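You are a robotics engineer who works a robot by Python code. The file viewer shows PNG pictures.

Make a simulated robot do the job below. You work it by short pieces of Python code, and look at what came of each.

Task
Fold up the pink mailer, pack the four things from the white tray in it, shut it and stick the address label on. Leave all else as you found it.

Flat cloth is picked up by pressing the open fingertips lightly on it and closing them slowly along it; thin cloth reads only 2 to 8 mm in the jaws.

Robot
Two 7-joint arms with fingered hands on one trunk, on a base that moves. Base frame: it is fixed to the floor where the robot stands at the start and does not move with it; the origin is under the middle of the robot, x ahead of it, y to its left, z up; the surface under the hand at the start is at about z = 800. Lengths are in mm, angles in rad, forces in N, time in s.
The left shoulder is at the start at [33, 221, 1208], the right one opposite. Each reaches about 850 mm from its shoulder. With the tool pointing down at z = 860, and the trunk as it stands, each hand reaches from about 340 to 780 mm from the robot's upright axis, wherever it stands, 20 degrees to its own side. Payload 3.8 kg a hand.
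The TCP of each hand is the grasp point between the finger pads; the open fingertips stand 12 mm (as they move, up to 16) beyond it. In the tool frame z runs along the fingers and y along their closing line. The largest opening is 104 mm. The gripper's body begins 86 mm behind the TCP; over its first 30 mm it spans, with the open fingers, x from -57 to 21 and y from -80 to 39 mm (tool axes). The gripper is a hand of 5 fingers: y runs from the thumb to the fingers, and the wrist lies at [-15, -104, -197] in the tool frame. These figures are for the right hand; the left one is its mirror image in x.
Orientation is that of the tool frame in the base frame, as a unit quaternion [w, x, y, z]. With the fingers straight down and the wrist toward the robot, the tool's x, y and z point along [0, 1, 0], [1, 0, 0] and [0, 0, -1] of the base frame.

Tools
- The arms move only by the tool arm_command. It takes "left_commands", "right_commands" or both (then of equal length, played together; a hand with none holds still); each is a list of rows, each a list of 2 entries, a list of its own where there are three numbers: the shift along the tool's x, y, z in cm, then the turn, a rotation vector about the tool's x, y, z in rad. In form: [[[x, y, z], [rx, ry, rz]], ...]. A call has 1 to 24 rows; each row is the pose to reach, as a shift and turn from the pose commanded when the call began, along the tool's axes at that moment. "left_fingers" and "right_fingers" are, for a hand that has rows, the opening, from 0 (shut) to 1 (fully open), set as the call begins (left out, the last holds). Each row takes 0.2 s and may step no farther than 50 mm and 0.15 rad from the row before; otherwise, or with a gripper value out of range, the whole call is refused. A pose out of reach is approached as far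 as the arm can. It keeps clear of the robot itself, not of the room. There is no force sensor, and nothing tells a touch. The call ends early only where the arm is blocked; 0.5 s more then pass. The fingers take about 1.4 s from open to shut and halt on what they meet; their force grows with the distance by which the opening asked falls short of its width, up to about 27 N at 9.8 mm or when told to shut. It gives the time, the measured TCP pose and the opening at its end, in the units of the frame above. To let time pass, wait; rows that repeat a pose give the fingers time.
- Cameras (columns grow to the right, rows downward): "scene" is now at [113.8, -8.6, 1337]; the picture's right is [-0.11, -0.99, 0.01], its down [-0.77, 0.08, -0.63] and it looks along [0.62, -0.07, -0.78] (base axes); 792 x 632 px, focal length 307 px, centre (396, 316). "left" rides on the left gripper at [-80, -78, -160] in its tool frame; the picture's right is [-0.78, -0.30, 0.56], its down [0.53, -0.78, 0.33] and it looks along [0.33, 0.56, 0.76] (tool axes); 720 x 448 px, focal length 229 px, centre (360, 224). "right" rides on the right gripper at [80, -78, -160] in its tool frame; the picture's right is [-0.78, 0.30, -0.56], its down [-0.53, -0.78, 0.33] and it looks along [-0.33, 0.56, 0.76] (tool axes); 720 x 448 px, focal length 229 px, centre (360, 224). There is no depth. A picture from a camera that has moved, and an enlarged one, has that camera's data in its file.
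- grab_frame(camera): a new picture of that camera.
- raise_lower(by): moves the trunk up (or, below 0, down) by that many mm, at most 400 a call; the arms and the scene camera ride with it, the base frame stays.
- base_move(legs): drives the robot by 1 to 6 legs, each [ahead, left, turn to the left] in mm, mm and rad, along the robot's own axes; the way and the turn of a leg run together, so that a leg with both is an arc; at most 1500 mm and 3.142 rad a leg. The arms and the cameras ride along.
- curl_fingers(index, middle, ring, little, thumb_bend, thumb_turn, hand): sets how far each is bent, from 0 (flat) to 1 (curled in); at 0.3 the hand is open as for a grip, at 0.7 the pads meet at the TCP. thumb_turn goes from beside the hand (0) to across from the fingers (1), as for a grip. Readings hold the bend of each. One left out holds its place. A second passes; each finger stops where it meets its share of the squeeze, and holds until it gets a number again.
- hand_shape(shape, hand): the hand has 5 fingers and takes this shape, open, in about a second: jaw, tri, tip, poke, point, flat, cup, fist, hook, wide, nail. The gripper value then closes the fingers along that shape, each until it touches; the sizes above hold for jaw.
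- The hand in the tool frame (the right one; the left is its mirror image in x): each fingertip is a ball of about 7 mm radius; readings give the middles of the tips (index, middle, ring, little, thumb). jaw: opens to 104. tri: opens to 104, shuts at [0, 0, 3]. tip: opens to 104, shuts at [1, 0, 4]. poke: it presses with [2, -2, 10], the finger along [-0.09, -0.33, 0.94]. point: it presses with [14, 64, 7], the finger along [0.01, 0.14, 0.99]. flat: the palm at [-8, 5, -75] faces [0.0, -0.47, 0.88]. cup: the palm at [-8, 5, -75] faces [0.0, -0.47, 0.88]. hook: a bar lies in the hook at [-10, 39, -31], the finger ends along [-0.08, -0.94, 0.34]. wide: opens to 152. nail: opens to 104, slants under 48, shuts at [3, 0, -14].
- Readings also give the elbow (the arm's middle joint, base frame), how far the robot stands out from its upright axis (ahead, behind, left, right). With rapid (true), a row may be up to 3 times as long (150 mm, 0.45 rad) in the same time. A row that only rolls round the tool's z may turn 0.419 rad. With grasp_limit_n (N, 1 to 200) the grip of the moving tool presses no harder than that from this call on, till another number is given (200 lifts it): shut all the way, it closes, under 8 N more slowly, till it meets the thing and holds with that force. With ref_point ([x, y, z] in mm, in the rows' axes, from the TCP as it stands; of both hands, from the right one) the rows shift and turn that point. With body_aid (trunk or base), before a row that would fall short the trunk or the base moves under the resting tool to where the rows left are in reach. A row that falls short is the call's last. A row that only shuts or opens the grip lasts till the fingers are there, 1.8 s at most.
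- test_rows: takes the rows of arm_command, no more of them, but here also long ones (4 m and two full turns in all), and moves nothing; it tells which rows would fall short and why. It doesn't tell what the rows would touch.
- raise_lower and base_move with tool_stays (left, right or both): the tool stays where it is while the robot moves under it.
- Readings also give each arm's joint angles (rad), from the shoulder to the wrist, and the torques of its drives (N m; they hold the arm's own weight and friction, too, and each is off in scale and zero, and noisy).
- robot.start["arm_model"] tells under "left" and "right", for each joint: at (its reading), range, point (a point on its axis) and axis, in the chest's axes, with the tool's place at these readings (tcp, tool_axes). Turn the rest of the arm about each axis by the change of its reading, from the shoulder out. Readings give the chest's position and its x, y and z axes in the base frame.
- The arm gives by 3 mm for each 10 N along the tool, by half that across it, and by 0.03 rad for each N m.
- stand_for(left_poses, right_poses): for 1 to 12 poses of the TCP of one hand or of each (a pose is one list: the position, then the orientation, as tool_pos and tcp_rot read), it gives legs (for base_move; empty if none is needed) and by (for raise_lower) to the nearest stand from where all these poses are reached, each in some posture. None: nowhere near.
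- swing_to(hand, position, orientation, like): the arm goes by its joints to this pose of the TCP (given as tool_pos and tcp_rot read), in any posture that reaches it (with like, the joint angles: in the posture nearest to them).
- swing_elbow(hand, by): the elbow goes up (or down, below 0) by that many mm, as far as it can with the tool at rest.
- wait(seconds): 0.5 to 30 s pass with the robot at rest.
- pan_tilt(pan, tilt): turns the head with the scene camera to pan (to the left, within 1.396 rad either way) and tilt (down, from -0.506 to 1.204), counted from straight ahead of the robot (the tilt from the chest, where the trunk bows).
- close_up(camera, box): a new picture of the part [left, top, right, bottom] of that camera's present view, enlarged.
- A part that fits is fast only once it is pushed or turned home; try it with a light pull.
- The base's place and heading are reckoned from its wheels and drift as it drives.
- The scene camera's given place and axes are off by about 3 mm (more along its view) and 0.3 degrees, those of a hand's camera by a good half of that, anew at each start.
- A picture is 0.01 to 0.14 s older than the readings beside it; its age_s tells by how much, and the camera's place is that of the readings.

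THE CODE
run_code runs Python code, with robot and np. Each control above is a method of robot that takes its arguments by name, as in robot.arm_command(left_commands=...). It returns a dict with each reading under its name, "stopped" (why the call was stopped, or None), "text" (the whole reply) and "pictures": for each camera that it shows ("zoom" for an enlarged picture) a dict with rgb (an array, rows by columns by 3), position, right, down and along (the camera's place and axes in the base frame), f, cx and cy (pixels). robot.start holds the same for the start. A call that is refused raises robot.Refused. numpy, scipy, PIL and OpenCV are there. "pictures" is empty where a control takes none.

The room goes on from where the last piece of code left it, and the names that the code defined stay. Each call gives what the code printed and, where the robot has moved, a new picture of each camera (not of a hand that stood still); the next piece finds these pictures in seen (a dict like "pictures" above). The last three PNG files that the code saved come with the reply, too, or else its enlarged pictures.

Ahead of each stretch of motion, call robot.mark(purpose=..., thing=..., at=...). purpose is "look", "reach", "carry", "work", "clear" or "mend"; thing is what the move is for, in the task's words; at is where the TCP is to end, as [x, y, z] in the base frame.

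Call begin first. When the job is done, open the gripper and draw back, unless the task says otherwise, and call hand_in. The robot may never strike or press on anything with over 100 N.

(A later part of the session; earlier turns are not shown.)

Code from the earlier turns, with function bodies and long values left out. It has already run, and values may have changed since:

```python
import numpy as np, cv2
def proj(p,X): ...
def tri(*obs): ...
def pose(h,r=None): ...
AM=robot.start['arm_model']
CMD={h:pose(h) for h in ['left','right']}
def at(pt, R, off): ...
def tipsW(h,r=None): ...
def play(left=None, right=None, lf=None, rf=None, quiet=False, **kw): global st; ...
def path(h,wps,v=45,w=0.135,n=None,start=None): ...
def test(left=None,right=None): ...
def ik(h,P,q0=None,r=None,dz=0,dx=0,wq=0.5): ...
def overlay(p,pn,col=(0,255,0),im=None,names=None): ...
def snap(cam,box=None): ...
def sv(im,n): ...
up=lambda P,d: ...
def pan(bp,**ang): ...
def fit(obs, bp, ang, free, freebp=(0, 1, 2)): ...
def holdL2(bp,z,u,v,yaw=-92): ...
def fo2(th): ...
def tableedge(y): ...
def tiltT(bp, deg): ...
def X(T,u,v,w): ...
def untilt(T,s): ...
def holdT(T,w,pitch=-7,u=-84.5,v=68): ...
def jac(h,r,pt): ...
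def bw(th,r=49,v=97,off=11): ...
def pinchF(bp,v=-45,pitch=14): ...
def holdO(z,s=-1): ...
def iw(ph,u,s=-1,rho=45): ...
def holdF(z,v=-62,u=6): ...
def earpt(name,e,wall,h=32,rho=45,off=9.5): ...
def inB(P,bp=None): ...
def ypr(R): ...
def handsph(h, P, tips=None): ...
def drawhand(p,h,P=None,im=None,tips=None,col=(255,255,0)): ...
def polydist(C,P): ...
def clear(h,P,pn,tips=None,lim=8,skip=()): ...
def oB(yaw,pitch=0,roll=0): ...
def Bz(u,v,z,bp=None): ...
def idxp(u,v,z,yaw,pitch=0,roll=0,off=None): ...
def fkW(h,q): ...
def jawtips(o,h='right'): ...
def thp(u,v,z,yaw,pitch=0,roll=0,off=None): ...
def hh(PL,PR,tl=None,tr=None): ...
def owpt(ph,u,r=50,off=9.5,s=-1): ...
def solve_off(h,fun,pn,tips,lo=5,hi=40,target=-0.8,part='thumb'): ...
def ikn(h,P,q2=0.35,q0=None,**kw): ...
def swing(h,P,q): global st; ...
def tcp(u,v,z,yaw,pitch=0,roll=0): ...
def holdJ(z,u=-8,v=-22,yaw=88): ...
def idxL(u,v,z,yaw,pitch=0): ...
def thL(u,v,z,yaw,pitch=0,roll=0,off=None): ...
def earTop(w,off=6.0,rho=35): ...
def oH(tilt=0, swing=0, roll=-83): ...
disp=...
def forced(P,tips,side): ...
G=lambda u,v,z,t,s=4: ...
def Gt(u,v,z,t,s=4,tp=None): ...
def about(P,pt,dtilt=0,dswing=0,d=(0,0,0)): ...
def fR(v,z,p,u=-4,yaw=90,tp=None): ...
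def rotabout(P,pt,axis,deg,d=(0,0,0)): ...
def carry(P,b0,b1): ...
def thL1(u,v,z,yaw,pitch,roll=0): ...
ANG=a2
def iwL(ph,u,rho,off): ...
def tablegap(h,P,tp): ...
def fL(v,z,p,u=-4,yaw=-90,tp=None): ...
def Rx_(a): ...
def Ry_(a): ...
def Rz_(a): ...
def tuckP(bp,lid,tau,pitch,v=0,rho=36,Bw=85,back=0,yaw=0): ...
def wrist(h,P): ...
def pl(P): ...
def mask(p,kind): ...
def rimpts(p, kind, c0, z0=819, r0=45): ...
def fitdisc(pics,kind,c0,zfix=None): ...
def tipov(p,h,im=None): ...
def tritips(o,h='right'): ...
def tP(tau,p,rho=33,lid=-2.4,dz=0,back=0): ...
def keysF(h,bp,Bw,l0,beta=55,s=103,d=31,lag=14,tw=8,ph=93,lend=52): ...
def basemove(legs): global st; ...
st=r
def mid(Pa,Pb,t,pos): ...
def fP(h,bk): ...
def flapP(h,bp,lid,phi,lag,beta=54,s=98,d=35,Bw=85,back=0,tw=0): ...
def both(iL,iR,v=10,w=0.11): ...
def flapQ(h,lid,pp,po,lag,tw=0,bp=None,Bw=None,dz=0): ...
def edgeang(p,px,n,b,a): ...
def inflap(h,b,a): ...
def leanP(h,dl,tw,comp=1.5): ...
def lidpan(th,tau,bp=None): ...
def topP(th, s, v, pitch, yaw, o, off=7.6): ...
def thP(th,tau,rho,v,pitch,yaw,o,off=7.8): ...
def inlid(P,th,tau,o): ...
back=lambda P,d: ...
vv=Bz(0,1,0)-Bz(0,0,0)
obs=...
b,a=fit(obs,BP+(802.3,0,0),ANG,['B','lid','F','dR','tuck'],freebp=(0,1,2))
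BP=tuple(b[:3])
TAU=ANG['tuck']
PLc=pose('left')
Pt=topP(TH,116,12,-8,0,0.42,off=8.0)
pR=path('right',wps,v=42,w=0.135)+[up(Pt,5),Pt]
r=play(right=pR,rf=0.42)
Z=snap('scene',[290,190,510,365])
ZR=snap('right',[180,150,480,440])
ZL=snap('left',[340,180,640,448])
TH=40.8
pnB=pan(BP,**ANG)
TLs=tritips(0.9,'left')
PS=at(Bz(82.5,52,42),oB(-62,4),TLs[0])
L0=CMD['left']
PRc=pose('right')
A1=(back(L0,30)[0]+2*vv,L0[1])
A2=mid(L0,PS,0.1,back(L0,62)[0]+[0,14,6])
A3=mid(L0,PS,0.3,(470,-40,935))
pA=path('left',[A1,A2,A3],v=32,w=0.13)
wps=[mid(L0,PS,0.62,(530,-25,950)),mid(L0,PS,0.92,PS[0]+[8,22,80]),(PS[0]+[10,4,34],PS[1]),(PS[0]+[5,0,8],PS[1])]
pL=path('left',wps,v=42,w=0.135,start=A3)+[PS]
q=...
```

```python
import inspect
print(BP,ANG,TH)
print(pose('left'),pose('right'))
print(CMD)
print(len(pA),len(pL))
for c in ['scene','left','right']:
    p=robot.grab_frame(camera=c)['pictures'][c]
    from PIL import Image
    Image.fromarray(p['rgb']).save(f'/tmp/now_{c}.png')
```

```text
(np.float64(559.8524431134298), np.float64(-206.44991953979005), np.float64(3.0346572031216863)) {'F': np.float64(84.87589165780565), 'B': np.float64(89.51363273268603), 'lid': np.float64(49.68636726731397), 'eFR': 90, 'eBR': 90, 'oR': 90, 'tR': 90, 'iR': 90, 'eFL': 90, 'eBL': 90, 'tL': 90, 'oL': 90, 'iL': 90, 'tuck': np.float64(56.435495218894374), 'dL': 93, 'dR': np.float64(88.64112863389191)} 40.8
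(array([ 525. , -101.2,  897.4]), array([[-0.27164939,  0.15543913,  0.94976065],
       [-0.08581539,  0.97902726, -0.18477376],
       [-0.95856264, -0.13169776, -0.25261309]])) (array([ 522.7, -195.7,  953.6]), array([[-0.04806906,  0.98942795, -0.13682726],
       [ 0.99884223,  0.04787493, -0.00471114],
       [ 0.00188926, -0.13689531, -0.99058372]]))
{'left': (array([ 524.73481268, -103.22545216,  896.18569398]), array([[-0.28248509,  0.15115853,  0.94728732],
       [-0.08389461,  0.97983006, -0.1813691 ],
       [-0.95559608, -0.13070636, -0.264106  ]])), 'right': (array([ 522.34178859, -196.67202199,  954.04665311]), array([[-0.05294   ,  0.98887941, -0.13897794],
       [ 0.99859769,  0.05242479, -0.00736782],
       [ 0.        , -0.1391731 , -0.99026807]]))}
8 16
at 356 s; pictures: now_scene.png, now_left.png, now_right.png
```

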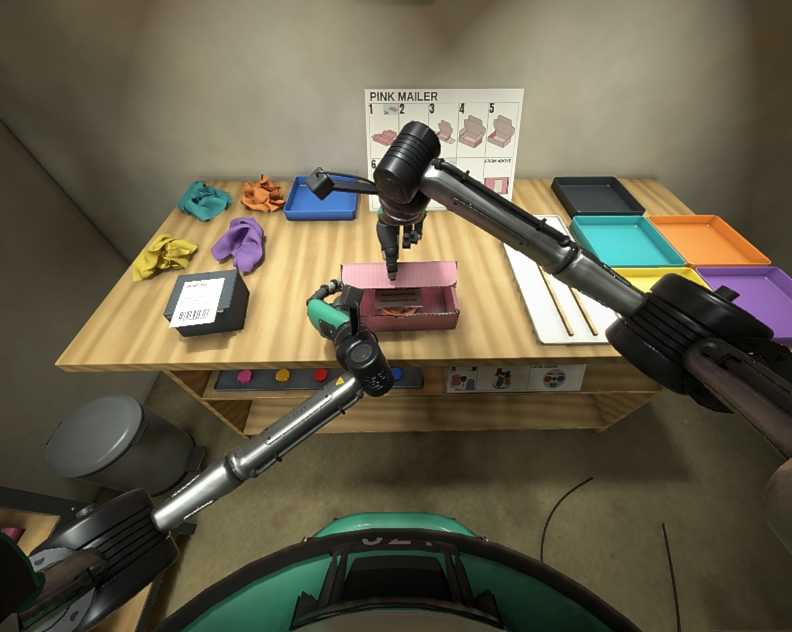

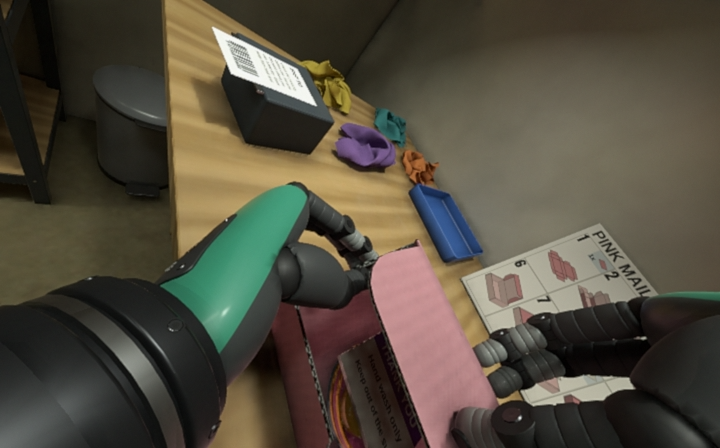

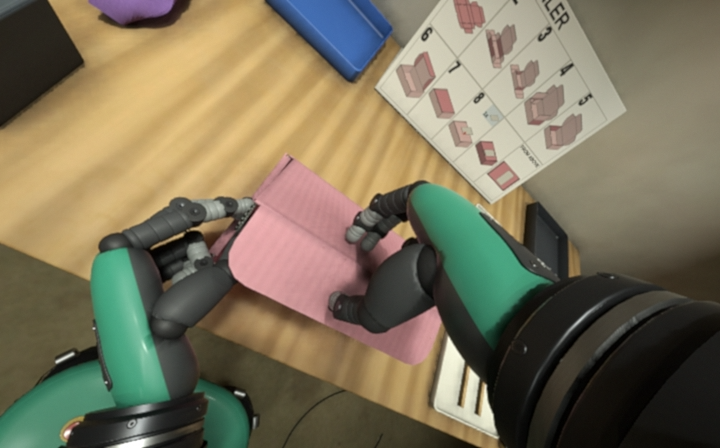

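```python
print(st.keys())
for P in [CMD['left']]+pA+pL:
    print(inB(P[0]).round(0) if 1 else '', np.round(ypr(P[1]),0))
```

```text
dict_keys(['stopped', 'text', 'time_s', 'left_tool_pos', 'left_tcp_rot', 'left_gripper_width', 'left_shape', 'left_bend', 'left_fingertips', 'left_joint angles', 'left_joint torques', 'left_elbow', 'right_tool_pos', 'right_tcp_rot', 'right_gripper_width', 'right_shape', 'right_bend', 'right_fingertips', 'right_joint angles', 'right_joint torques', 'right_elbow', "right joints allow a turn about the tool's z of", 'trunk travel left (down, up)', 'robot x, y, heading', 'stands out', 'chest position', 'chest axes', 'head pan, tilt', 'pictures'])
[[-30. 105.  94.]] [106. -26. -73.]
[[-55. 113. 101.]] [106. -26. -73.]
[[-69. 122. 108.]] [ 90. -13. -73.]
[[-82. 130. 114.]] [ 72.   0. -72.]
[[-86. 138. 118.]] [ 56.  11. -70.]
[[-85. 146. 122.]] [ 43.  19. -67.]
[[-84. 155. 126.]] [ 33.  25. -64.]
[[-82. 163. 129.]] [ 25.  29. -60.]
[[-81. 171. 133.]] [ 18.  31. -56.]
[[-72. 173. 135.]] [ 11.  33. -52.]
[[-62. 175. 137.]] [  5.  33. -47.]
[[-53. 176. 140.]] [ -1.  33. -42.]
[[-44. 178. 142.]] [ -6.  32. -38.]
[[-35. 180. 144.]] [-11.  31. -33.]
[[-25. 182. 146.]] [-16.  29. -29.]
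[[-13. 179. 146.]] [-21.  27. -24.]
[[  2. 169. 141.]] [-26.  25. -20.]
[[ 17. 160. 137.]] [-31.  22. -16.]
[[ 33. 151. 133.]] [-36.  20. -13.]
[[ 48. 141. 129.]] [-41.  16.  -9.]
[[ 64. 132. 124.]] [-46.  13.  -6.]
[[ 74. 122. 113.]] [-52.   9.  -3.]
[[ 75. 111.  85.]] [-57.   5.  -1.]
[[ 70. 104.  49.]] [-59.   4.   0.]
[[ 65. 104.  41.]] [-59.   4.   0.]
at 356 s; pictures: none, as the robot has not moved
```

```python
q=st['left_joint angles']; print(np.round(q,2), np.array(AM['left']['range']).round(2).tolist())
for P in pA+pL:
    q,e,pts=ik('left',P,q0=q); print(np.round(q,2),round(e,1),pts[3].round(0))
```

```text
[ 0.33  0.32 -0.9   1.85 -0.88 -1.48  2.89] [[-1.15, 2.97], [-0.4, 2.57], [-2.57, 2.57], [0.03, 2.51], [-2.86, 2.86], [-2.01, 2.01], [-3.0, 3.0]]
[ 0.27  0.36 -0.91  1.96 -0.89 -1.53  2.86] 0.0 [102. 102. 917.]
[ 0.24  0.46 -0.92  2.06 -0.88 -1.5   2.81] 0.0 [ 92. 130. 925.]
[ 0.22  0.58 -0.93  2.15 -0.86 -1.45  2.76] 0.0 [ 83. 160. 937.]
[ 0.21  0.68 -0.92  2.21 -0.82 -1.39  2.71] 0.0 [ 80. 187. 953.]
[ 0.22  0.79 -0.91  2.25 -0.77 -1.31  2.68] 0.0 [ 79. 211. 972.]
[ 0.23  0.89 -0.9   2.28 -0.72 -1.22  2.64] 0.0 [ 79. 234. 994.]
[ 0.24  1.   -0.88  2.31 -0.67 -1.13  2.62] 0.0 [  78.  254. 1019.]
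[ 0.26  1.1  -0.87  2.32 -0.63 -1.02  2.59] 0.0 [  77.  271. 1045.]
[ 0.31  1.17 -0.87  2.3  -0.56 -0.9   2.53] 0.0 [  81.  281. 1063.]
[ 0.37  1.22 -0.87  2.27 -0.49 -0.77  2.44] 0.0 [  85.  287. 1079.]
[ 0.44  1.26 -0.89  2.24 -0.4  -0.64  2.33] 0.0 [  90.  291. 1092.]
[ 0.54  1.28 -0.93  2.19 -0.27 -0.51  2.17] 0.0 [  96.  294. 1104.]
[ 0.69  1.3  -1.02  2.13 -0.08 -0.4   1.96] 0.0 [ 104.  295. 1115.]
[ 0.91  1.31 -1.19  2.07  0.19 -0.3   1.67] 0.0 [ 117.  295. 1128.]
[ 1.21  1.28 -1.46  1.99  0.53 -0.23  1.31] 0.0 [ 137.  291. 1144.]
[ 1.56  1.19 -1.81  1.89  0.87 -0.17  0.98] 0.0 [ 168.  281. 1169.]
[ 1.58  1.1  -1.81  1.78  1.47 -0.21  0.33] 0.0 [ 191.  268. 1171.]
[ 1.52  1.01 -1.69  1.66  1.73 -0.34 -0.04] 0.0 [ 211.  253. 1161.]
[ 1.49  0.92 -1.63  1.53  1.84 -0.47 -0.26] 0.0 [ 232.  234. 1155.]
[ 1.49  0.81 -1.59  1.38  1.9  -0.59 -0.42] 0.0 [ 254.  211. 1151.]
[ 1.48  0.7  -1.58  1.24  1.93 -0.69 -0.57] 0.0 [ 273.  185. 1147.]
[ 1.46  0.6  -1.59  1.13  1.94 -0.75 -0.69] 0.0 [ 286.  161. 1138.]
[ 1.41  0.55 -1.6   1.07  1.93 -0.73 -0.75] 0.0 [ 289.  148. 1123.]
[ 1.4   0.56 -1.6   1.09  1.92 -0.71 -0.74] 0.0 [ 287.  151. 1121.]
at 356 s; pictures: none, as the robot has not moved
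```

```python
robot.mark(purpose='clear',thing='left dust flap of the pink mailer',at=[float(x) for x in pA[-1][0]])
r=play(left=[CMD['left']]*3,lf=0.25)
r=play(left=pA)
p=snap('scene',[300,230,500,370]); sv(p['rgb'],'z1') if 0 else Image.fromarray(p['rgb']).save('/tmp/z1.png')
```

```text
t 357.7 stopped None
left pos [ 526.1 -101.9  895.1] err [ 1.4  1.3 -1.1] roterr [ 0.1 -0.5 -0.3] w 25.8 q [0.326, 0.325, -0.897, 1.852, -0.878, -1.477, 2.892] elbow [116.3, 91.0, 918.2]
t 359.8 stopped None
left pos [471.2 -37.5 934.1] err [ 1.2  2.5 -0.9] roterr [-0.2 -0.4 -0.4] w 25.8 q [0.251, 1.117, -0.866, 2.32, -0.637, -1.007, 2.611] elbow [76.4, 276.1, 1047.6]
at 360 s; pictures: scene, left, z1.png
```

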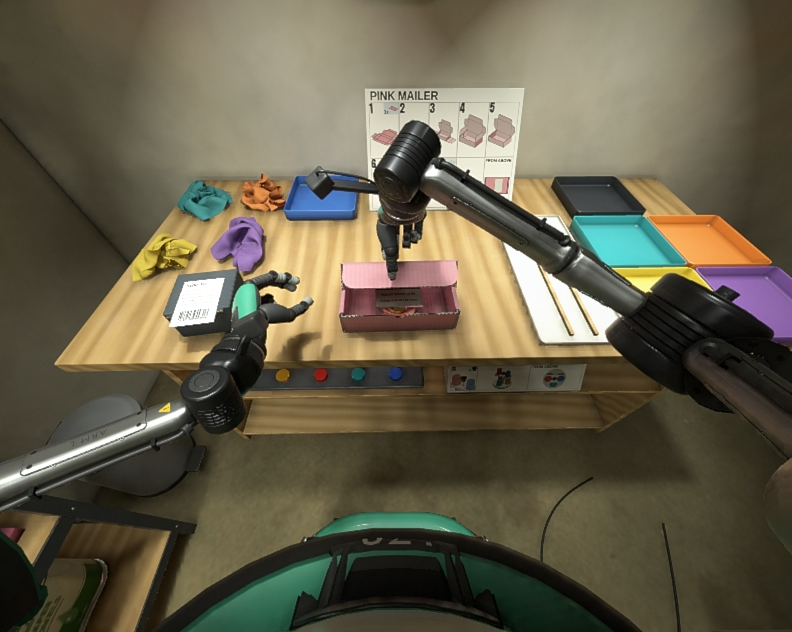

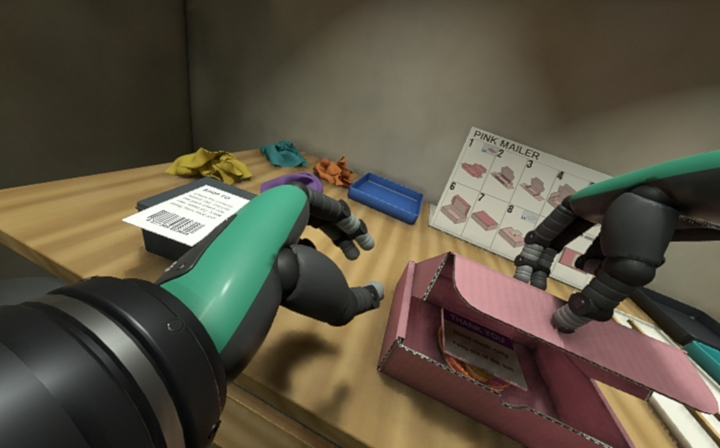

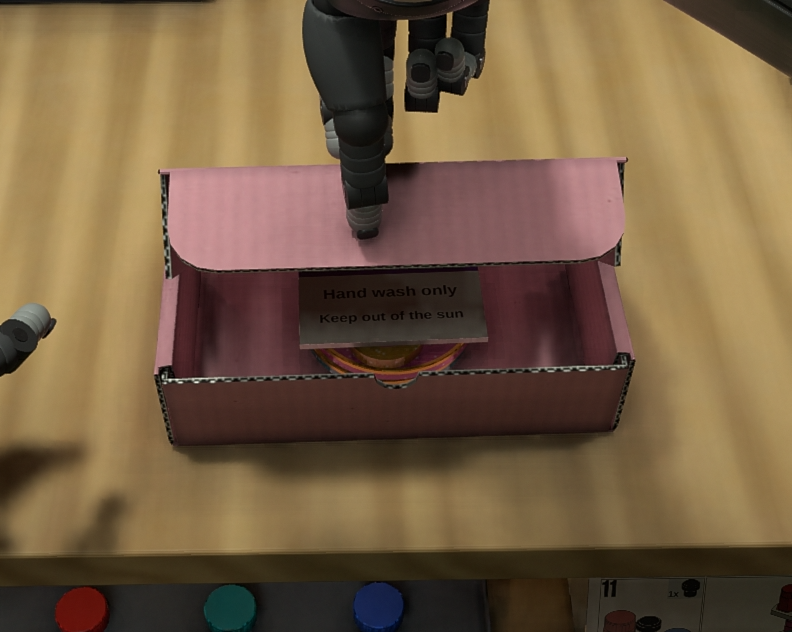

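```python
p=snap('left',[360,220,720,448]); 
pn,F=lidpan(TH,56.4)
Image.fromarray(p['rgb']).save('/tmp/z1.png')
Image.fromarray(overlay(p,pn)).save('/tmp/z2.png')
p2=snap('scene',[320,245,480,345]); Image.fromarray(overlay(p2,pn)).save('/tmp/z3.png')
print(pn.keys())
```

```text
dict_keys(['floor', 'slot0', 'slot1', 'slot2', 'slot3', 'F', 'B', 'lid', 'tuck', 'eFL', 'eBL', 'oL', 'tL', 'iL', 'dL', 'eFR', 'eBR', 'oR', 'tR', 'iR', 'dR'])
at 360 s; pictures: z1.png, z2.png, z3.png
```

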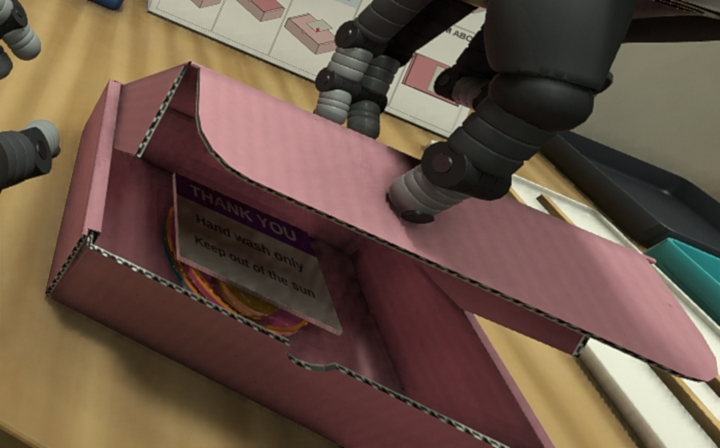

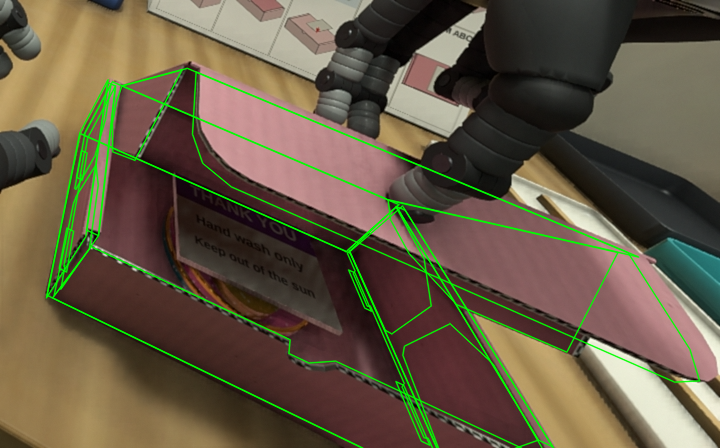

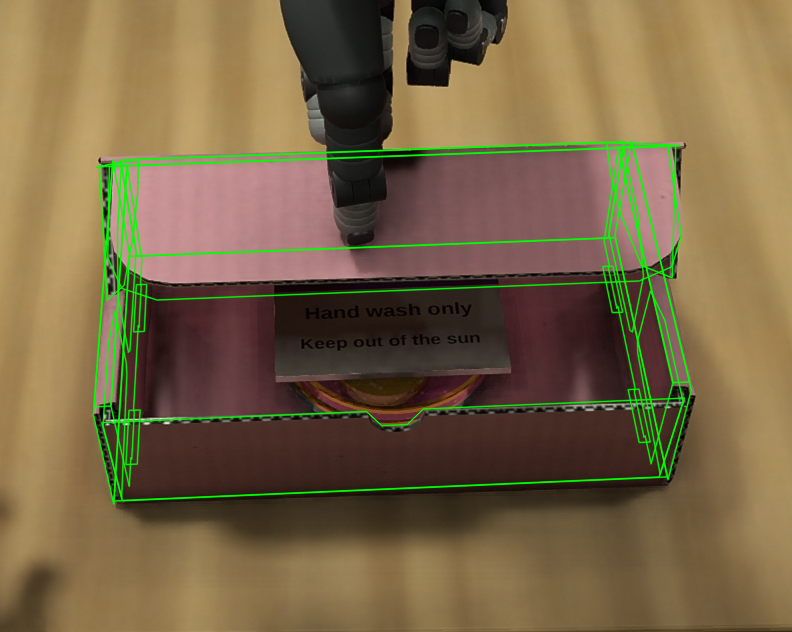

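```python
pn,F=lidpan(TH,54)
tpL=tritips(0.9,'left')
def evalp(ps,q0=None):
    q=np.array(st['left_joint angles']) if q0 is None else q0; Q=[q]
    for P in ps:
        q,e,pts=ik('left',P,q0=q); Q.append(q)
    Q=np.array(Q); return Q
print(np.round(ypr(PS[1]),1),inB(PS[0]))
res=[]
for (y,pi_,ro) in [(-10,10,-30),(-5,5,-25),(0,5,-20),(-15,0,-30),(-10,15,-20),(0,15,-25)]:
    w1=(Bz(-10,175,140),oB(y,pi_,ro))
    wps=[w1,(Bz(68,125,118),oB(-55,4,-3)),up(PS,40),PS]
    ps=path('left',wps)
    Q=evalp(ps)
    print((y,pi_,ro),len(ps),'min|q6|',np.abs(Q[:,5]).min().round(2),'maxstep',np.abs(np.diff(Q,axis=0)).max().round(2),Q[-1].round(2),'q7max',Q[:,6].max().round(2))
```

```text
[-59.   4.   0.] [[ 65.14896352 103.80304373  41.33955027]]
(-10, 10, -30) 16 min|q6| 0.52 maxstep 0.36 [ 1.2   0.54 -1.23  1.1   1.61 -0.87 -0.7 ] q7max 2.61
(-5, 5, -25) 16 min|q6| 0.68 maxstep 0.29 [ 1.15  0.52 -1.14  1.1   1.55 -0.9  -0.7 ] q7max 2.61
(0, 5, -20) 16 min|q6| 0.82 maxstep 0.25 [ 1.13  0.51 -1.09  1.1   1.51 -0.93 -0.7 ] q7max 2.61
(-15, 0, -30) 16 min|q6| 0.47 maxstep 0.42 [ 1.18  0.53 -1.19  1.1   1.58 -0.88 -0.7 ] q7max 2.61
(-10, 15, -20) 16 min|q6| 0.67 maxstep 0.26 [ 1.18  0.53 -1.2   1.1   1.59 -0.88 -0.7 ] q7max 2.61
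(0, 15, -25) 16 min|q6| 0.68 maxstep 0.25 [ 1.17  0.53 -1.18  1.1   1.57 -0.89 -0.7 ] q7max 2.61
at 360 s; pictures: none, as the robot has not moved
```

```python
w1=(Bz(-10,175,140),oB(0,5,-20))
wps=[w1,(Bz(68,128,118),oB(-55,4,-3)),up(PS,40),PS]
pL=path('left',wps)
tpR=tritips(0.42)
for P in pL: print(inB(P[0]).round(0),clear('left',P,pn,tpL,lim=14),hh(P,CMD['right'],tpL,tpR),tablegap('left',P,tpL))
print(st['left_fingertips'])
test(left=pL)
```

```text
[[-70. 172. 134.]] {} ('cam', 'cam', 112.3) ('thumbT', 111.8)
[[-60. 172. 135.]] {} ('cam', 'cam', 92.4) ('thumbT', 113.3)
[[-49. 173. 136.]] {} ('cam', 'cam', 72.4) ('thumbT', 115.5)
[[-38. 173. 137.]] {} ('cam', 'cam', 52.7) ('thumbT', 118.3)
[[-28. 174. 138.]] {} ('cam', 'cam', 33.7) ('thumbT', 121.7)
[[-17. 175. 139.]] {} ('cam', 'cam', 16.6) ('thumbT', 125.6)
[[ -7. 173. 139.]] {} ('cam', 'cam', 7.0) ('thumbT', 127.2)
[[  4. 167. 136.]] {} ('cam', 'cam', 8.1) ('thumbT', 123.5)
[[ 14. 160. 133.]] {} ('cam', 'cam', 10.8) ('thumbT', 120.1)
[[ 25. 154. 130.]] {} ('cam', 'cam', 14.8) ('thumbT', 116.9)
[[ 35. 148. 127.]] {} ('cam', 'cam', 20.3) ('thumbT', 114.1)
[[ 46. 141. 124.]] {} ('cam', 'cam', 27.0) ('thumbT', 111.5)
[[ 56. 135. 121.]] {} ('cam', 'cam', 35.0) ('thumbT', 109.3)
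[[ 67. 129. 118.]] {} ('cam', 'cam', 44.0) ('thumbT', 107.3)
[[ 65. 106.  85.]] {} ('cam', 'cam', 59.0) ('thumbT', 74.5)
[[ 65. 104.  41.]] {'B': ('index', 2.0), 'lid': ('index', 2.1)} ('palm', 'index', 76.0) ('thumbT', 30.4)
[[-7.6, 19.7, 4.4], [9.3, 19.6, 3.9], [25.4, -7.1, -55.4], [36.5, -8.0, -62.5], [0.9, -20.5, 3.2]]
every row is in reach
left fingertips at the last pose, as now bent (base frame): [[624.0, -120.0, 841.0], [638.0, -111.0, 841.0], [636.0, -76.0, 899.0], [644.0, -69.0, 905.0], [610.0, -80.0, 839.0]]
at 360 s; pictures: scene
```

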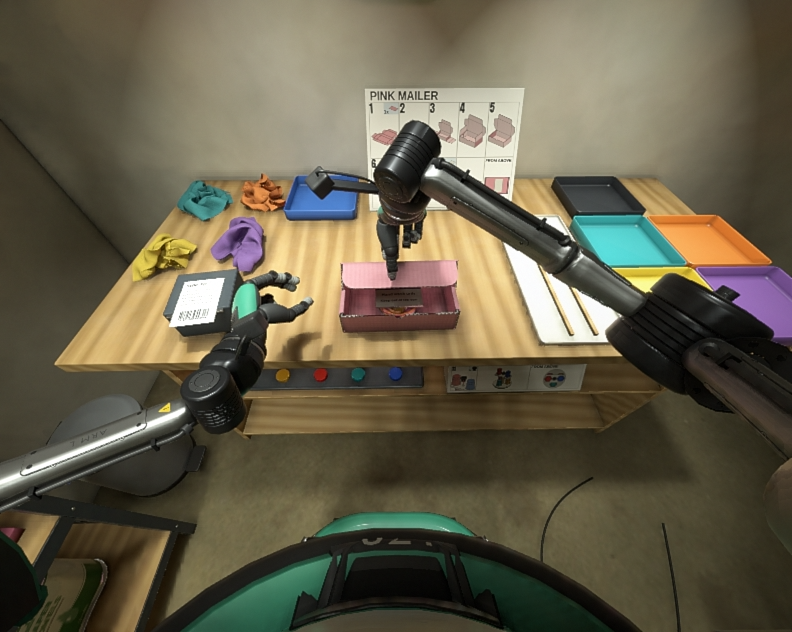

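```python
for vv_,ro,y in [(205,-25,-5),(215,-25,-5),(200,-30,-10)]:
    w1=(Bz(-5,vv_,135),oB(y,8,ro))
    wps=[w1,(Bz(68,135,110),oB(-55,4,-3)),up(PS,35),PS]
    pL=path('left',wps); Q=evalp(pL)
    print(vv_,len(pL),min(hh(P,CMD['right'],tpL,tpR)[2] for P in pL),np.abs(Q[:,5]).min().round(2),[clear('left',P,pn,tpL,lim=10) for P in pL[-4:]])
```

```text
205 16 48.1 0.61 [{}, {}, {}, {'B': ('index', 2.0), 'lid': ('index', 2.1)}]
215 16 51.0 0.59 [{}, {}, {}, {'B': ('index', 2.0), 'lid': ('index', 2.1)}]
200 16 53.0 0.46 [{}, {}, {}, {'B': ('index', 2.0), 'lid': ('index', 2.1)}]
at 360 s; pictures: none, as the robot has not moved
```

```python
w1=(Bz(-5,205,135),oB(-5,8,-25))
wps=[w1,(Bz(68,135,110),oB(-55,4,-3)),(up(PS,35)[0]+[3,0,0],PS[1]),PS]
pL=path('left',wps[:3])
pL+=path('left',wps[3:],v=18,start=wps[2])
robot.mark(purpose='reach',thing='back wall of the pink mailer (to steady it)',at=[float(x) for x in PS[0]])
r=play(left=pL,lf=0.9)
print(st['left_fingertips'],inB(tipsW('left')).round(1))
p=snap('left',[200,60,560,284]); Image.fromarray(p['rgb']).save('/tmp/z1.png')
Image.fromarray(overlay(p,pn)).save('/tmp/z2.png')
```

```text
t 364.4 stopped None
left pos [619.6 -97.1 843.6] err [ 0.2  2.2 -0. ] roterr [ 0.2 -0.3 -0.3] w 93.0 q [1.196, 0.541, -1.229, 1.1, 1.611, -0.864, -0.707] elbow [274.3, 144.5, 1078.8]
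[[-9.1, 52.8, 3.1], [9.7, 53.9, 3.9], [25.4, -7.1, -55.4], [36.5, -8.0, -62.5], [-0.1, -55.2, 2.5]] [[ 82.   55.   41.8]
 [ 99.2  62.7  41.2]
 [ 82.6 127.4  96.2]
 [ 91.7 133.8 103.3]
 [ 39.9 154.6  34.9]]
at 364 s; pictures: scene, left, z1.png, z2.png
```

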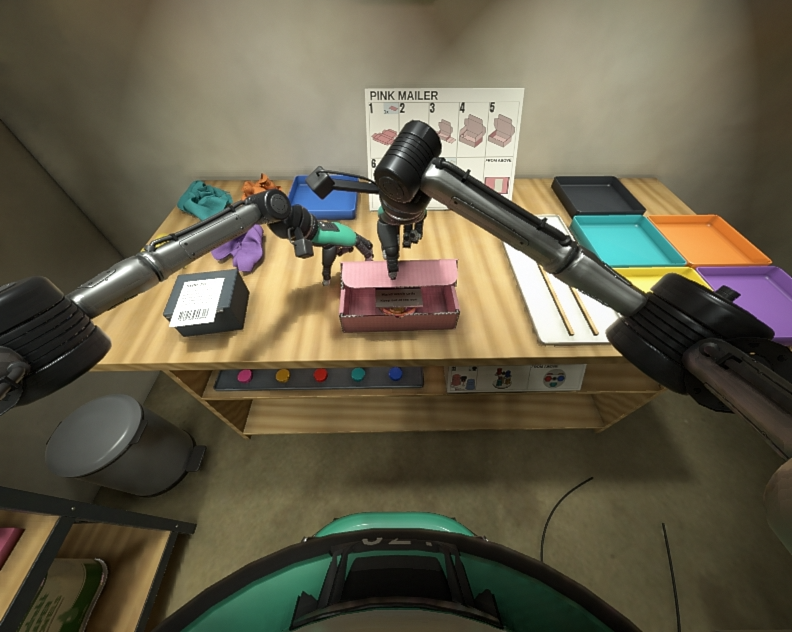

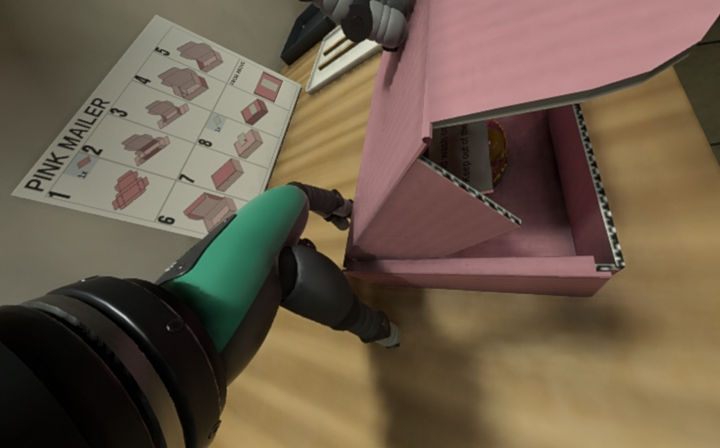

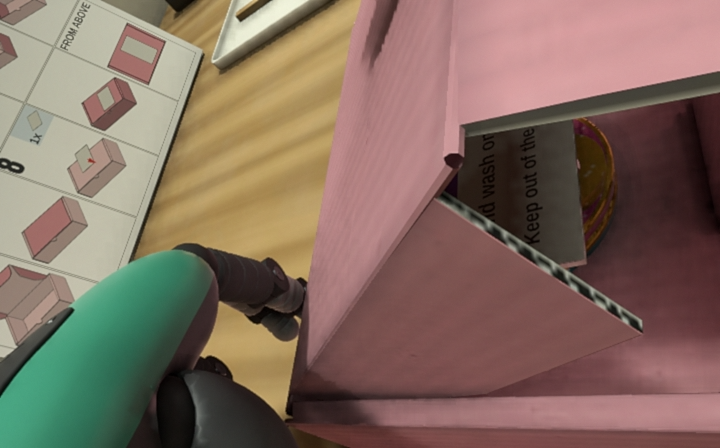

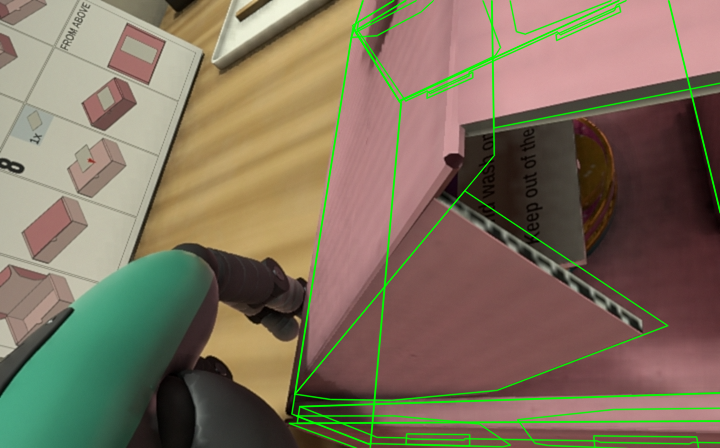

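```python
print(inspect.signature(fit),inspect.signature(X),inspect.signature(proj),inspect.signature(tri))
print(inB(p['position']).round(0))
for n in ['lid','tuck','dL','F','tL']: print(n,inB(pn[n]).round(1).tolist())
pl=snap('left'); im=pl['rgb'].copy()
for th,col in ((41,(0,255,0)),(45,(255,255,0))):
    im=overlay(pl,lidpan(th,54)[0],col,np.ascontiguousarray(im),names=['lid','tuck','dL','F','tL'])
Image.fromarray(cv2.resize(im,None,fx=2,fy=2,interpolation=cv2.INTER_CUBIC)).save('/tmp/z1.png')
pr=snap('right'); im=pr['rgb'].copy()
for th,col in ((41,(0,255,0)),(45,(255,255,0))):
    im=overlay(pr,lidpan(th,54)[0],col,np.ascontiguousarray(im),names=['lid','tuck','dL','F','tL'])
Image.fromarray(cv2.resize(im,None,fx=2,fy=2,interpolation=cv2.INTER_CUBIC)).save('/tmp/z2.png')
print(inB(tipsW('right')).round(1), inlid(pose('right'),41,54,0.42), inlid(pose('right'),45,54,0.42))
```

```text
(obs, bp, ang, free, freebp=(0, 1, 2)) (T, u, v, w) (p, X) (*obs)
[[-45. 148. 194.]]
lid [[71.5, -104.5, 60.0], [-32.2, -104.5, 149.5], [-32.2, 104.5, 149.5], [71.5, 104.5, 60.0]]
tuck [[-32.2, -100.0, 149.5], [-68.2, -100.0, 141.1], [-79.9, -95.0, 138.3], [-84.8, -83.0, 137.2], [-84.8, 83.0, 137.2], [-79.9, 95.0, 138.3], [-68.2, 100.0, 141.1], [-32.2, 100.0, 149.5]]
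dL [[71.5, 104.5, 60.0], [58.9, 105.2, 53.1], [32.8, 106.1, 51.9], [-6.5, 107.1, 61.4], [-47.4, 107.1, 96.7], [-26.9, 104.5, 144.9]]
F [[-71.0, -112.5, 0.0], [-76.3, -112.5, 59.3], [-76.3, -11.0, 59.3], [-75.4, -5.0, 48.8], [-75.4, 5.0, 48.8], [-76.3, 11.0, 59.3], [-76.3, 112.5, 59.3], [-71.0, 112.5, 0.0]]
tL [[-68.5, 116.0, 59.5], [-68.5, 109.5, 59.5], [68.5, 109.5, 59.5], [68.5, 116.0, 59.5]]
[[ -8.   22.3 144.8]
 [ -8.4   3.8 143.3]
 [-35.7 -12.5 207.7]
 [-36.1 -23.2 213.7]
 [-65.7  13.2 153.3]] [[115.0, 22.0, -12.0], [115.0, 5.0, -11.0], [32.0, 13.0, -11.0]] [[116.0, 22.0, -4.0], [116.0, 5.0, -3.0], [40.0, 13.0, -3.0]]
at 364 s; pictures: z1.png, z2.png
```

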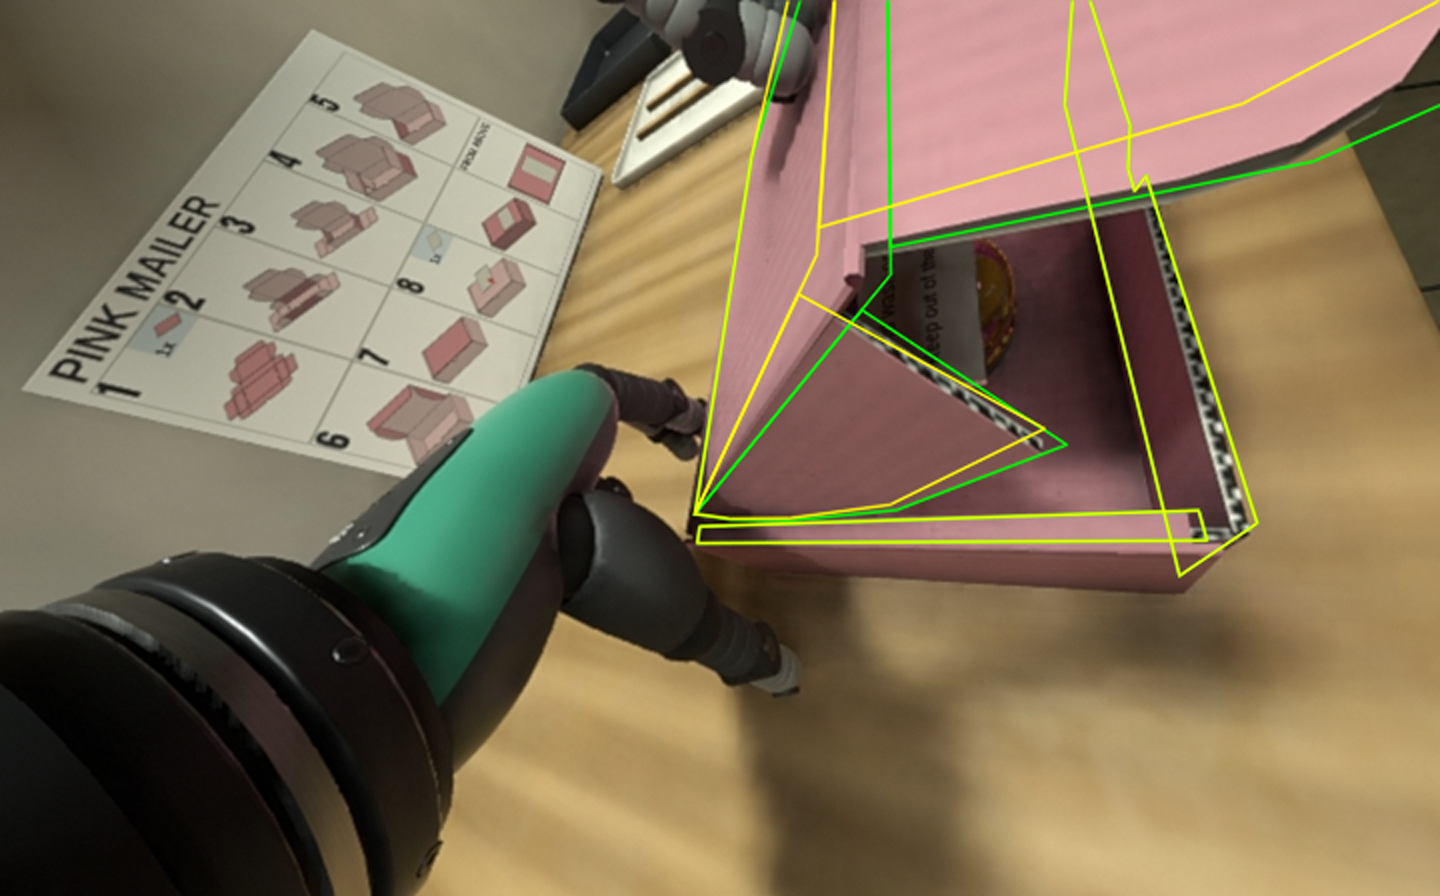

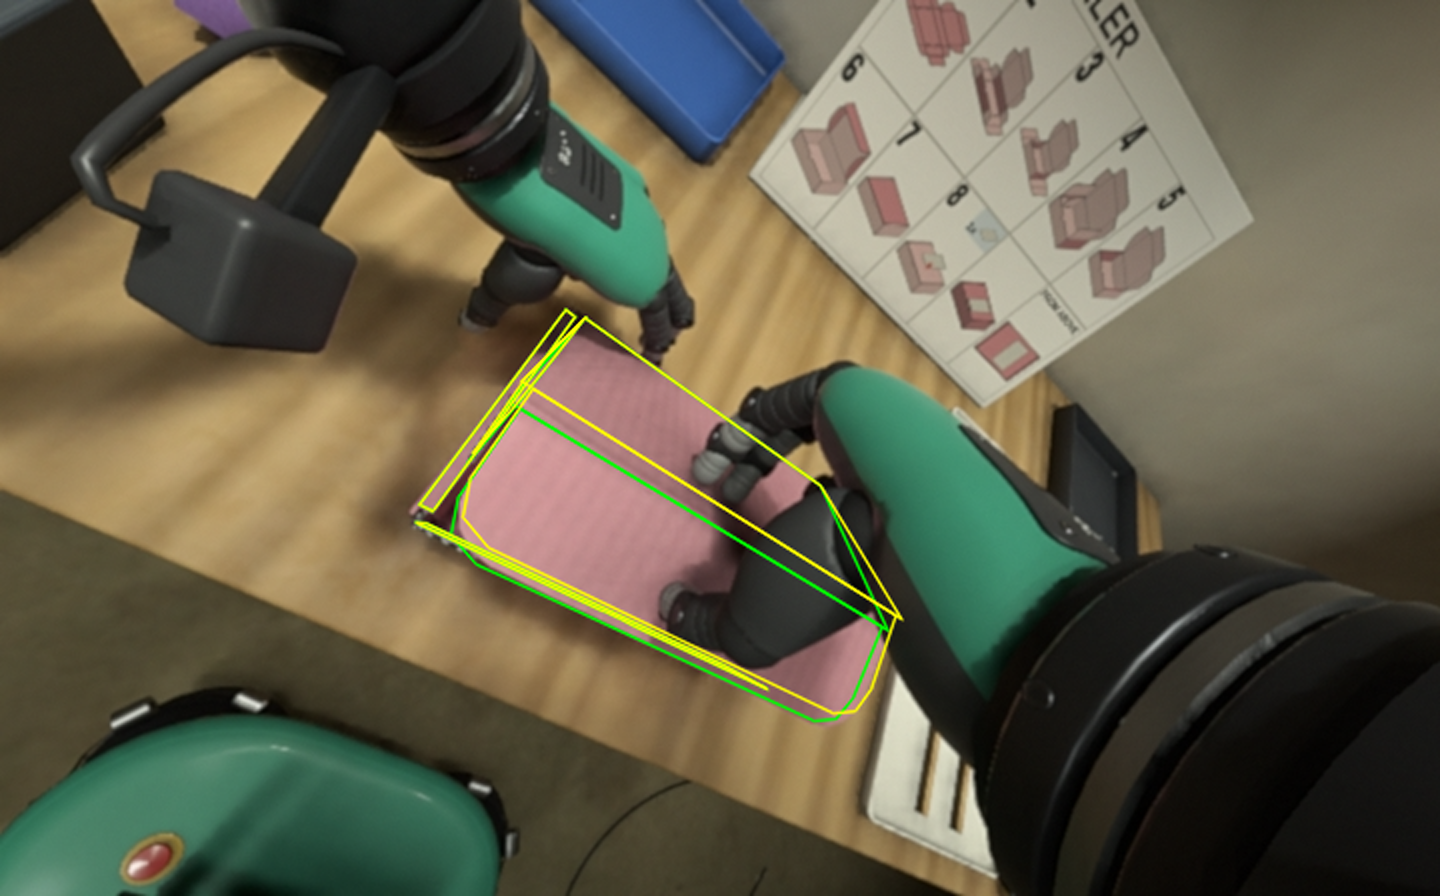

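```python
from scipy.optimize import brentq
def tuckP(th,tau,rho,gap=9.5,o=0.42,v=12,off=7.8):
    def f(pt):
        P=thP(th,tau,rho,v,pt,0,o,off); F=lidpan(th,tau)[1]; T=np.linalg.inv(F['lid']); w=P[0]+P[1]@tritips(o)[:2].mean(0)
        return -(T[:3,:3]@w+T[:3,3])[2]-gap
    pt=brentq(f,-25,55); return thP(th,tau,rho,v,pt,0,o,off),pt
print(inlid(CMD['right'],42.5,54,0.42), inlid(pose('right'),42.5,54,0.42))
seq=[(42,56,35),(40.5,63,35),(38.5,71,34.5),(36,80,34),(33,89,33.5),(30,96,33),(27,100,33),(24,102,33),(21,102,33),(18.5,101,33)]
WP=[]
for th,tau,rho in seq:
    P,pt=tuckP(th,tau,rho); WP.append(P); pn_=lidpan(th,tau)[0]
    print(th,tau,round(pt,1),inB(P[0]).round(1),inlid(P,th,tau,0.42),'tip',inB(pn_['tuck'][3]).round(0),clear('right',P,pn_,tpR,lim=5),hh(CMD['left'],P,tpL,tpR))
test(right=WP)
```

```text
[[116.0, 21.0, -8.0], [116.0, 3.0, -7.0], [36.0, 12.0, -8.0]] [[116.0, 22.0, -9.0], [115.0, 5.0, -8.0], [35.0, 13.0, -8.0]]
42 56 -5.2 [[-36.2  12.  150.6]] [[115.0, 21.0, -10.0], [115.0, 3.0, -9.0], [35.0, 12.0, -8.0]] tip [[-83. -83. 139.]] {'lid': ('middleT', 0.9), 'tuck': ('thumbT', -0.9)} ('palm', 'index', 76.0)
40.5 63 -0.1 [[-38.1  12.  145.3]] [[115.0, 21.0, -10.0], [114.0, 4.0, -9.0], [35.0, 12.0, -8.0]] tip [[-83. -83. 128.]] {'lid': ('middleT', 0.9), 'tuck': ('thumbT', -0.9)} ('palm', 'index', 77.3)
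38.5 71 5.1 [[-39.5  12.  138.5]] [[112.0, 21.0, -10.0], [112.0, 4.0, -9.0], [34.0, 12.0, -8.0]] tip [[-81. -83. 116.]] {'lid': ('middleT', 0.9), 'tuck': ('thumbT', -0.9)} ('palm', 'index', 78.0)
36 80 10.4 [[-40.3  12.  130.4]] [[109.0, 21.0, -10.0], [109.0, 4.0, -9.0], [34.0, 12.0, -8.0]] tip [[-78. -83. 103.]] {'lid': ('middleT', 1.0), 'tuck': ('thumbT', -0.9)} ('index', 'index', 78.3)
33 89 15.1 [[-40.4  12.  121.5]] [[105.0, 21.0, -10.0], [105.0, 3.0, -9.0], [33.0, 12.0, -8.0]] tip [[-74. -83.  90.]] {'lid': ('middleT', 1.0), 'tuck': ('thumbT', -0.9)} ('index', 'index', 77.9)
30 96 18.5 [[-40.2  12.  113.4]] [[102.0, 21.0, -10.0], [101.0, 3.0, -9.0], [33.0, 12.0, -8.0]] tip [[-69. -83.  79.]] {'lid': ('middleT', 1.0), 'tuck': ('thumbT', -0.9)} ('index', 'index', 77.3)
27 100 21.8 [[-40.9  12.  106.4]] [[100.0, 21.0, -10.0], [99.0, 3.0, -9.0], [33.0, 12.0, -8.0]] tip [[-66. -83.  71.]] {'lid': ('middleT', 1.0), 'tuck': ('thumbT', -0.9)} ('index', 'index', 78.1)
24 102 24.9 [[-42.1  12.  100. ]] [[98.0, 21.0, -10.0], [98.0, 4.0, -9.0], [33.0, 12.0, -8.0]] tip [[-65. -83.  63.]] {'lid': ('middleT', 1.0), 'tuck': ('thumbT', -0.9)} ('index', 'index', 79.7)
21 102 27.9 [[-44.1  12.   93.9]] [[98.0, 21.0, -10.0], [98.0, 3.0, -9.0], [33.0, 12.0, -8.0]] tip [[-65. -83.  56.]] {'lid': ('middleT', 1.0), 'tuck': ('thumbT', -0.9)} ('index', 'index', 82.1)
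18.5 101 30.3 [[-46.   12.   89.1]] [[99.0, 21.0, -10.0], [99.0, 3.0, -9.0], [33.0, 12.0, -8.0]] tip [[-65. -83.  50.]] {'lid': ('middleT', 1.0), 'tuck': ('thumbT', -0.9)} ('index', 'index', 84.6)
every row is in reach
right fingertips at the last pose, as now bent (base frame): [[541.0, -186.0, 903.0], [542.0, -203.0, 903.0], [481.0, -222.0, 935.0], [478.0, -233.0, 940.0], [490.0, -197.0, 874.0]]
at 364 s; pictures: scene
```

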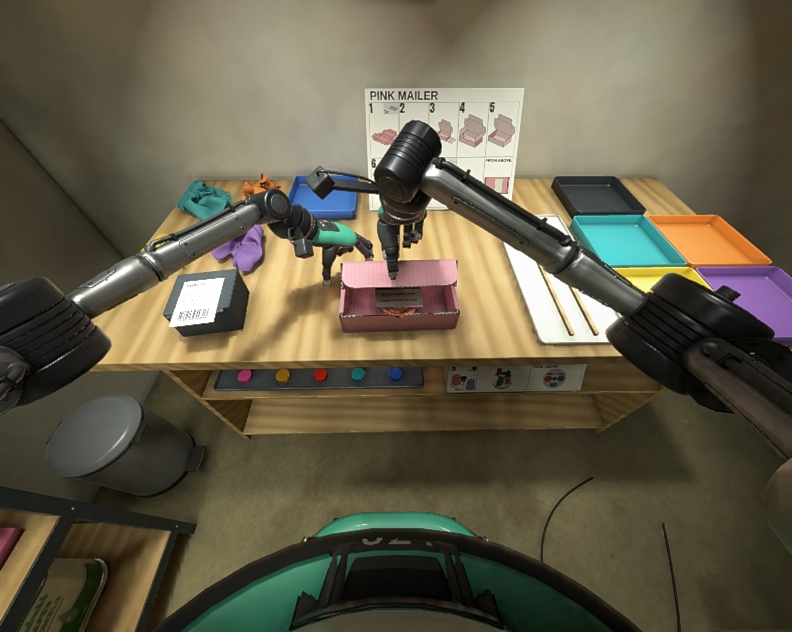

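```python
robot.mark(purpose='work',thing='lid and tuck of the pink mailer',at=[float(x) for x in WP[5][0]])
r=play(right=path('right',WP[:6],v=7,w=0.06))
def lookLid(th,tau,names=['lid','tuck','dL','F','tL']):
    pn_=lidpan(th,tau)[0]
    pl=snap('left',[300,0,720,300]); Image.fromarray(overlay(pl,pn_,names=names)).save('/tmp/z1.png')
    ps=snap('scene',[320,235,480,345]); Image.fromarray(overlay(ps,pn_,names=names)).save('/tmp/z2.png')
    print(inlid(pose('right'),th,tau,0.42))
lookLid(30,96)
```

```text
t 366.4 stopped None
right pos [ 518.4 -195.6  918.2] err [-0.7  1.   2.5] roterr [ 0.   0.1 -0.2] w 45.2 q [1.014, 0.468, -1.272, 1.937, 0.098, -1.436, 1.264] elbow [258.9, -528.8, 1032.9]
[[103.0, 22.0, -11.0], [103.0, 4.0, -11.0], [31.0, 13.0, -9.0]]
at 367 s; pictures: scene, right, z1.png, z2.png
```

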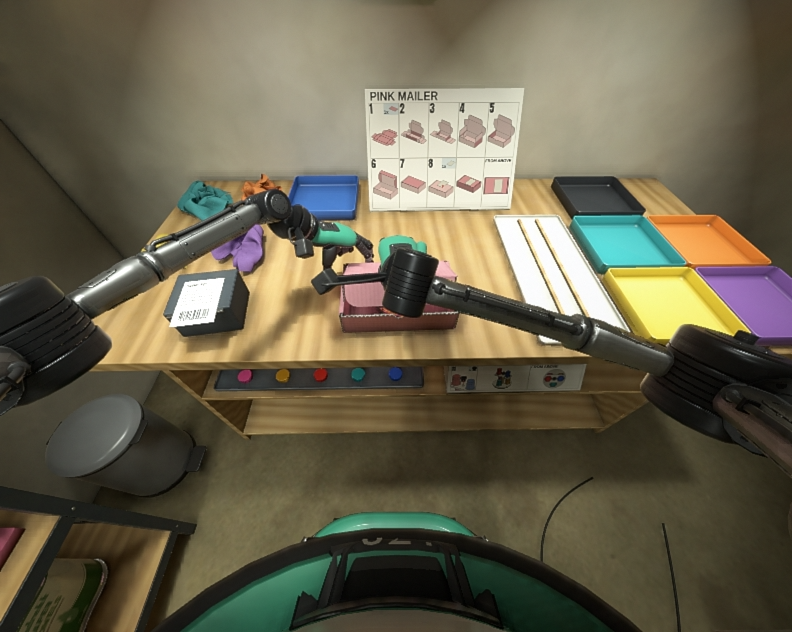

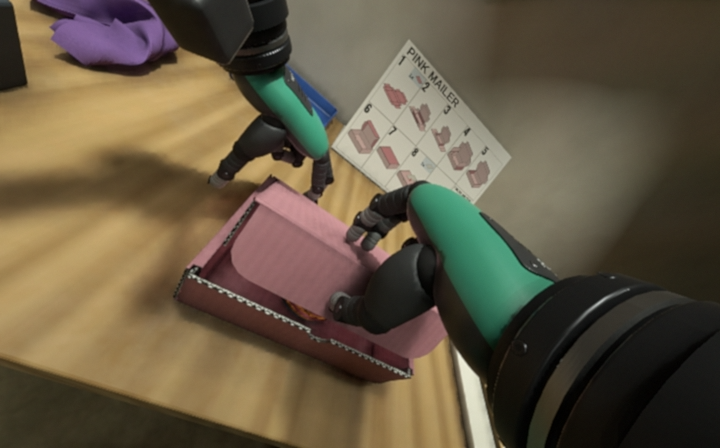

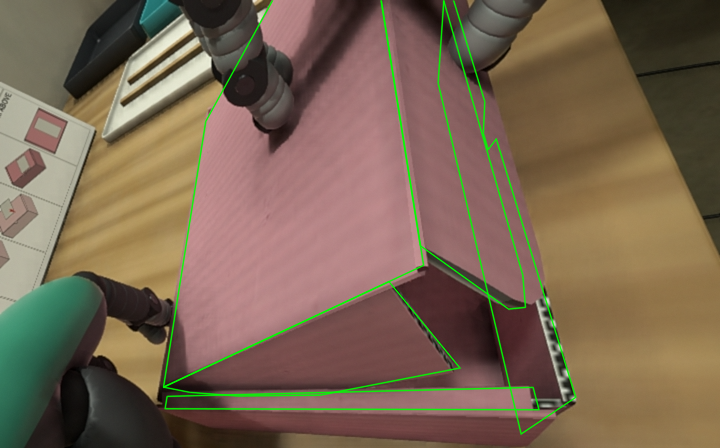

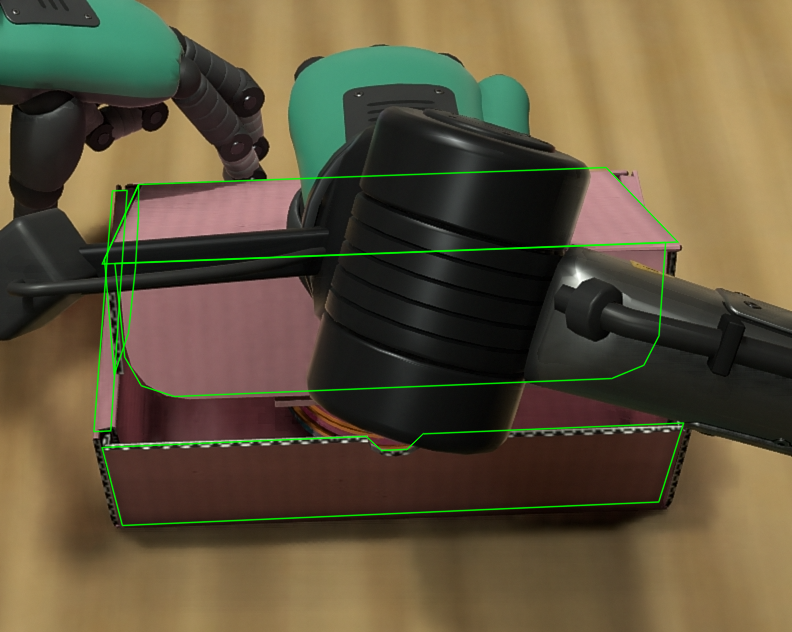

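```python
uu=Bz(1,0,0)-Bz(0,0,0)
sh=lambda P,du,dz=0:(P[0]+du*uu+[0,0,dz],P[1])
W2=[sh(WP[6],2.5,-1),sh(WP[7],3.5,-1)]
robot.mark(purpose='work',thing='lid and tuck of the pink mailer',at=[float(x) for x in W2[-1][0]])
r=play(right=path('right',W2,v=6,w=0.06))
lookLid(24,102)
pr=snap('right',[150,160,470,400]); Image.fromarray(overlay(pr,lidpan(24,102)[0],names=['tuck','F'])).save('/tmp/z3.png')
```

```text
t 367.6 stopped None
right pos [ 519.8 -194.   902.5] err [-0.8  2.5  1.2] roterr [ 0.1  0.5 -0.4] w 43.4 q [0.965, 0.482, -1.326, 1.937, -0.079, -1.382, 1.342] elbow [245.9, -533.2, 1023.6]
[[96.0, 23.0, -11.0], [96.0, 6.0, -10.0], [32.0, 15.0, -5.0]]
at 368 s; pictures: scene, right, z1.png, z2.png, z3.png
```

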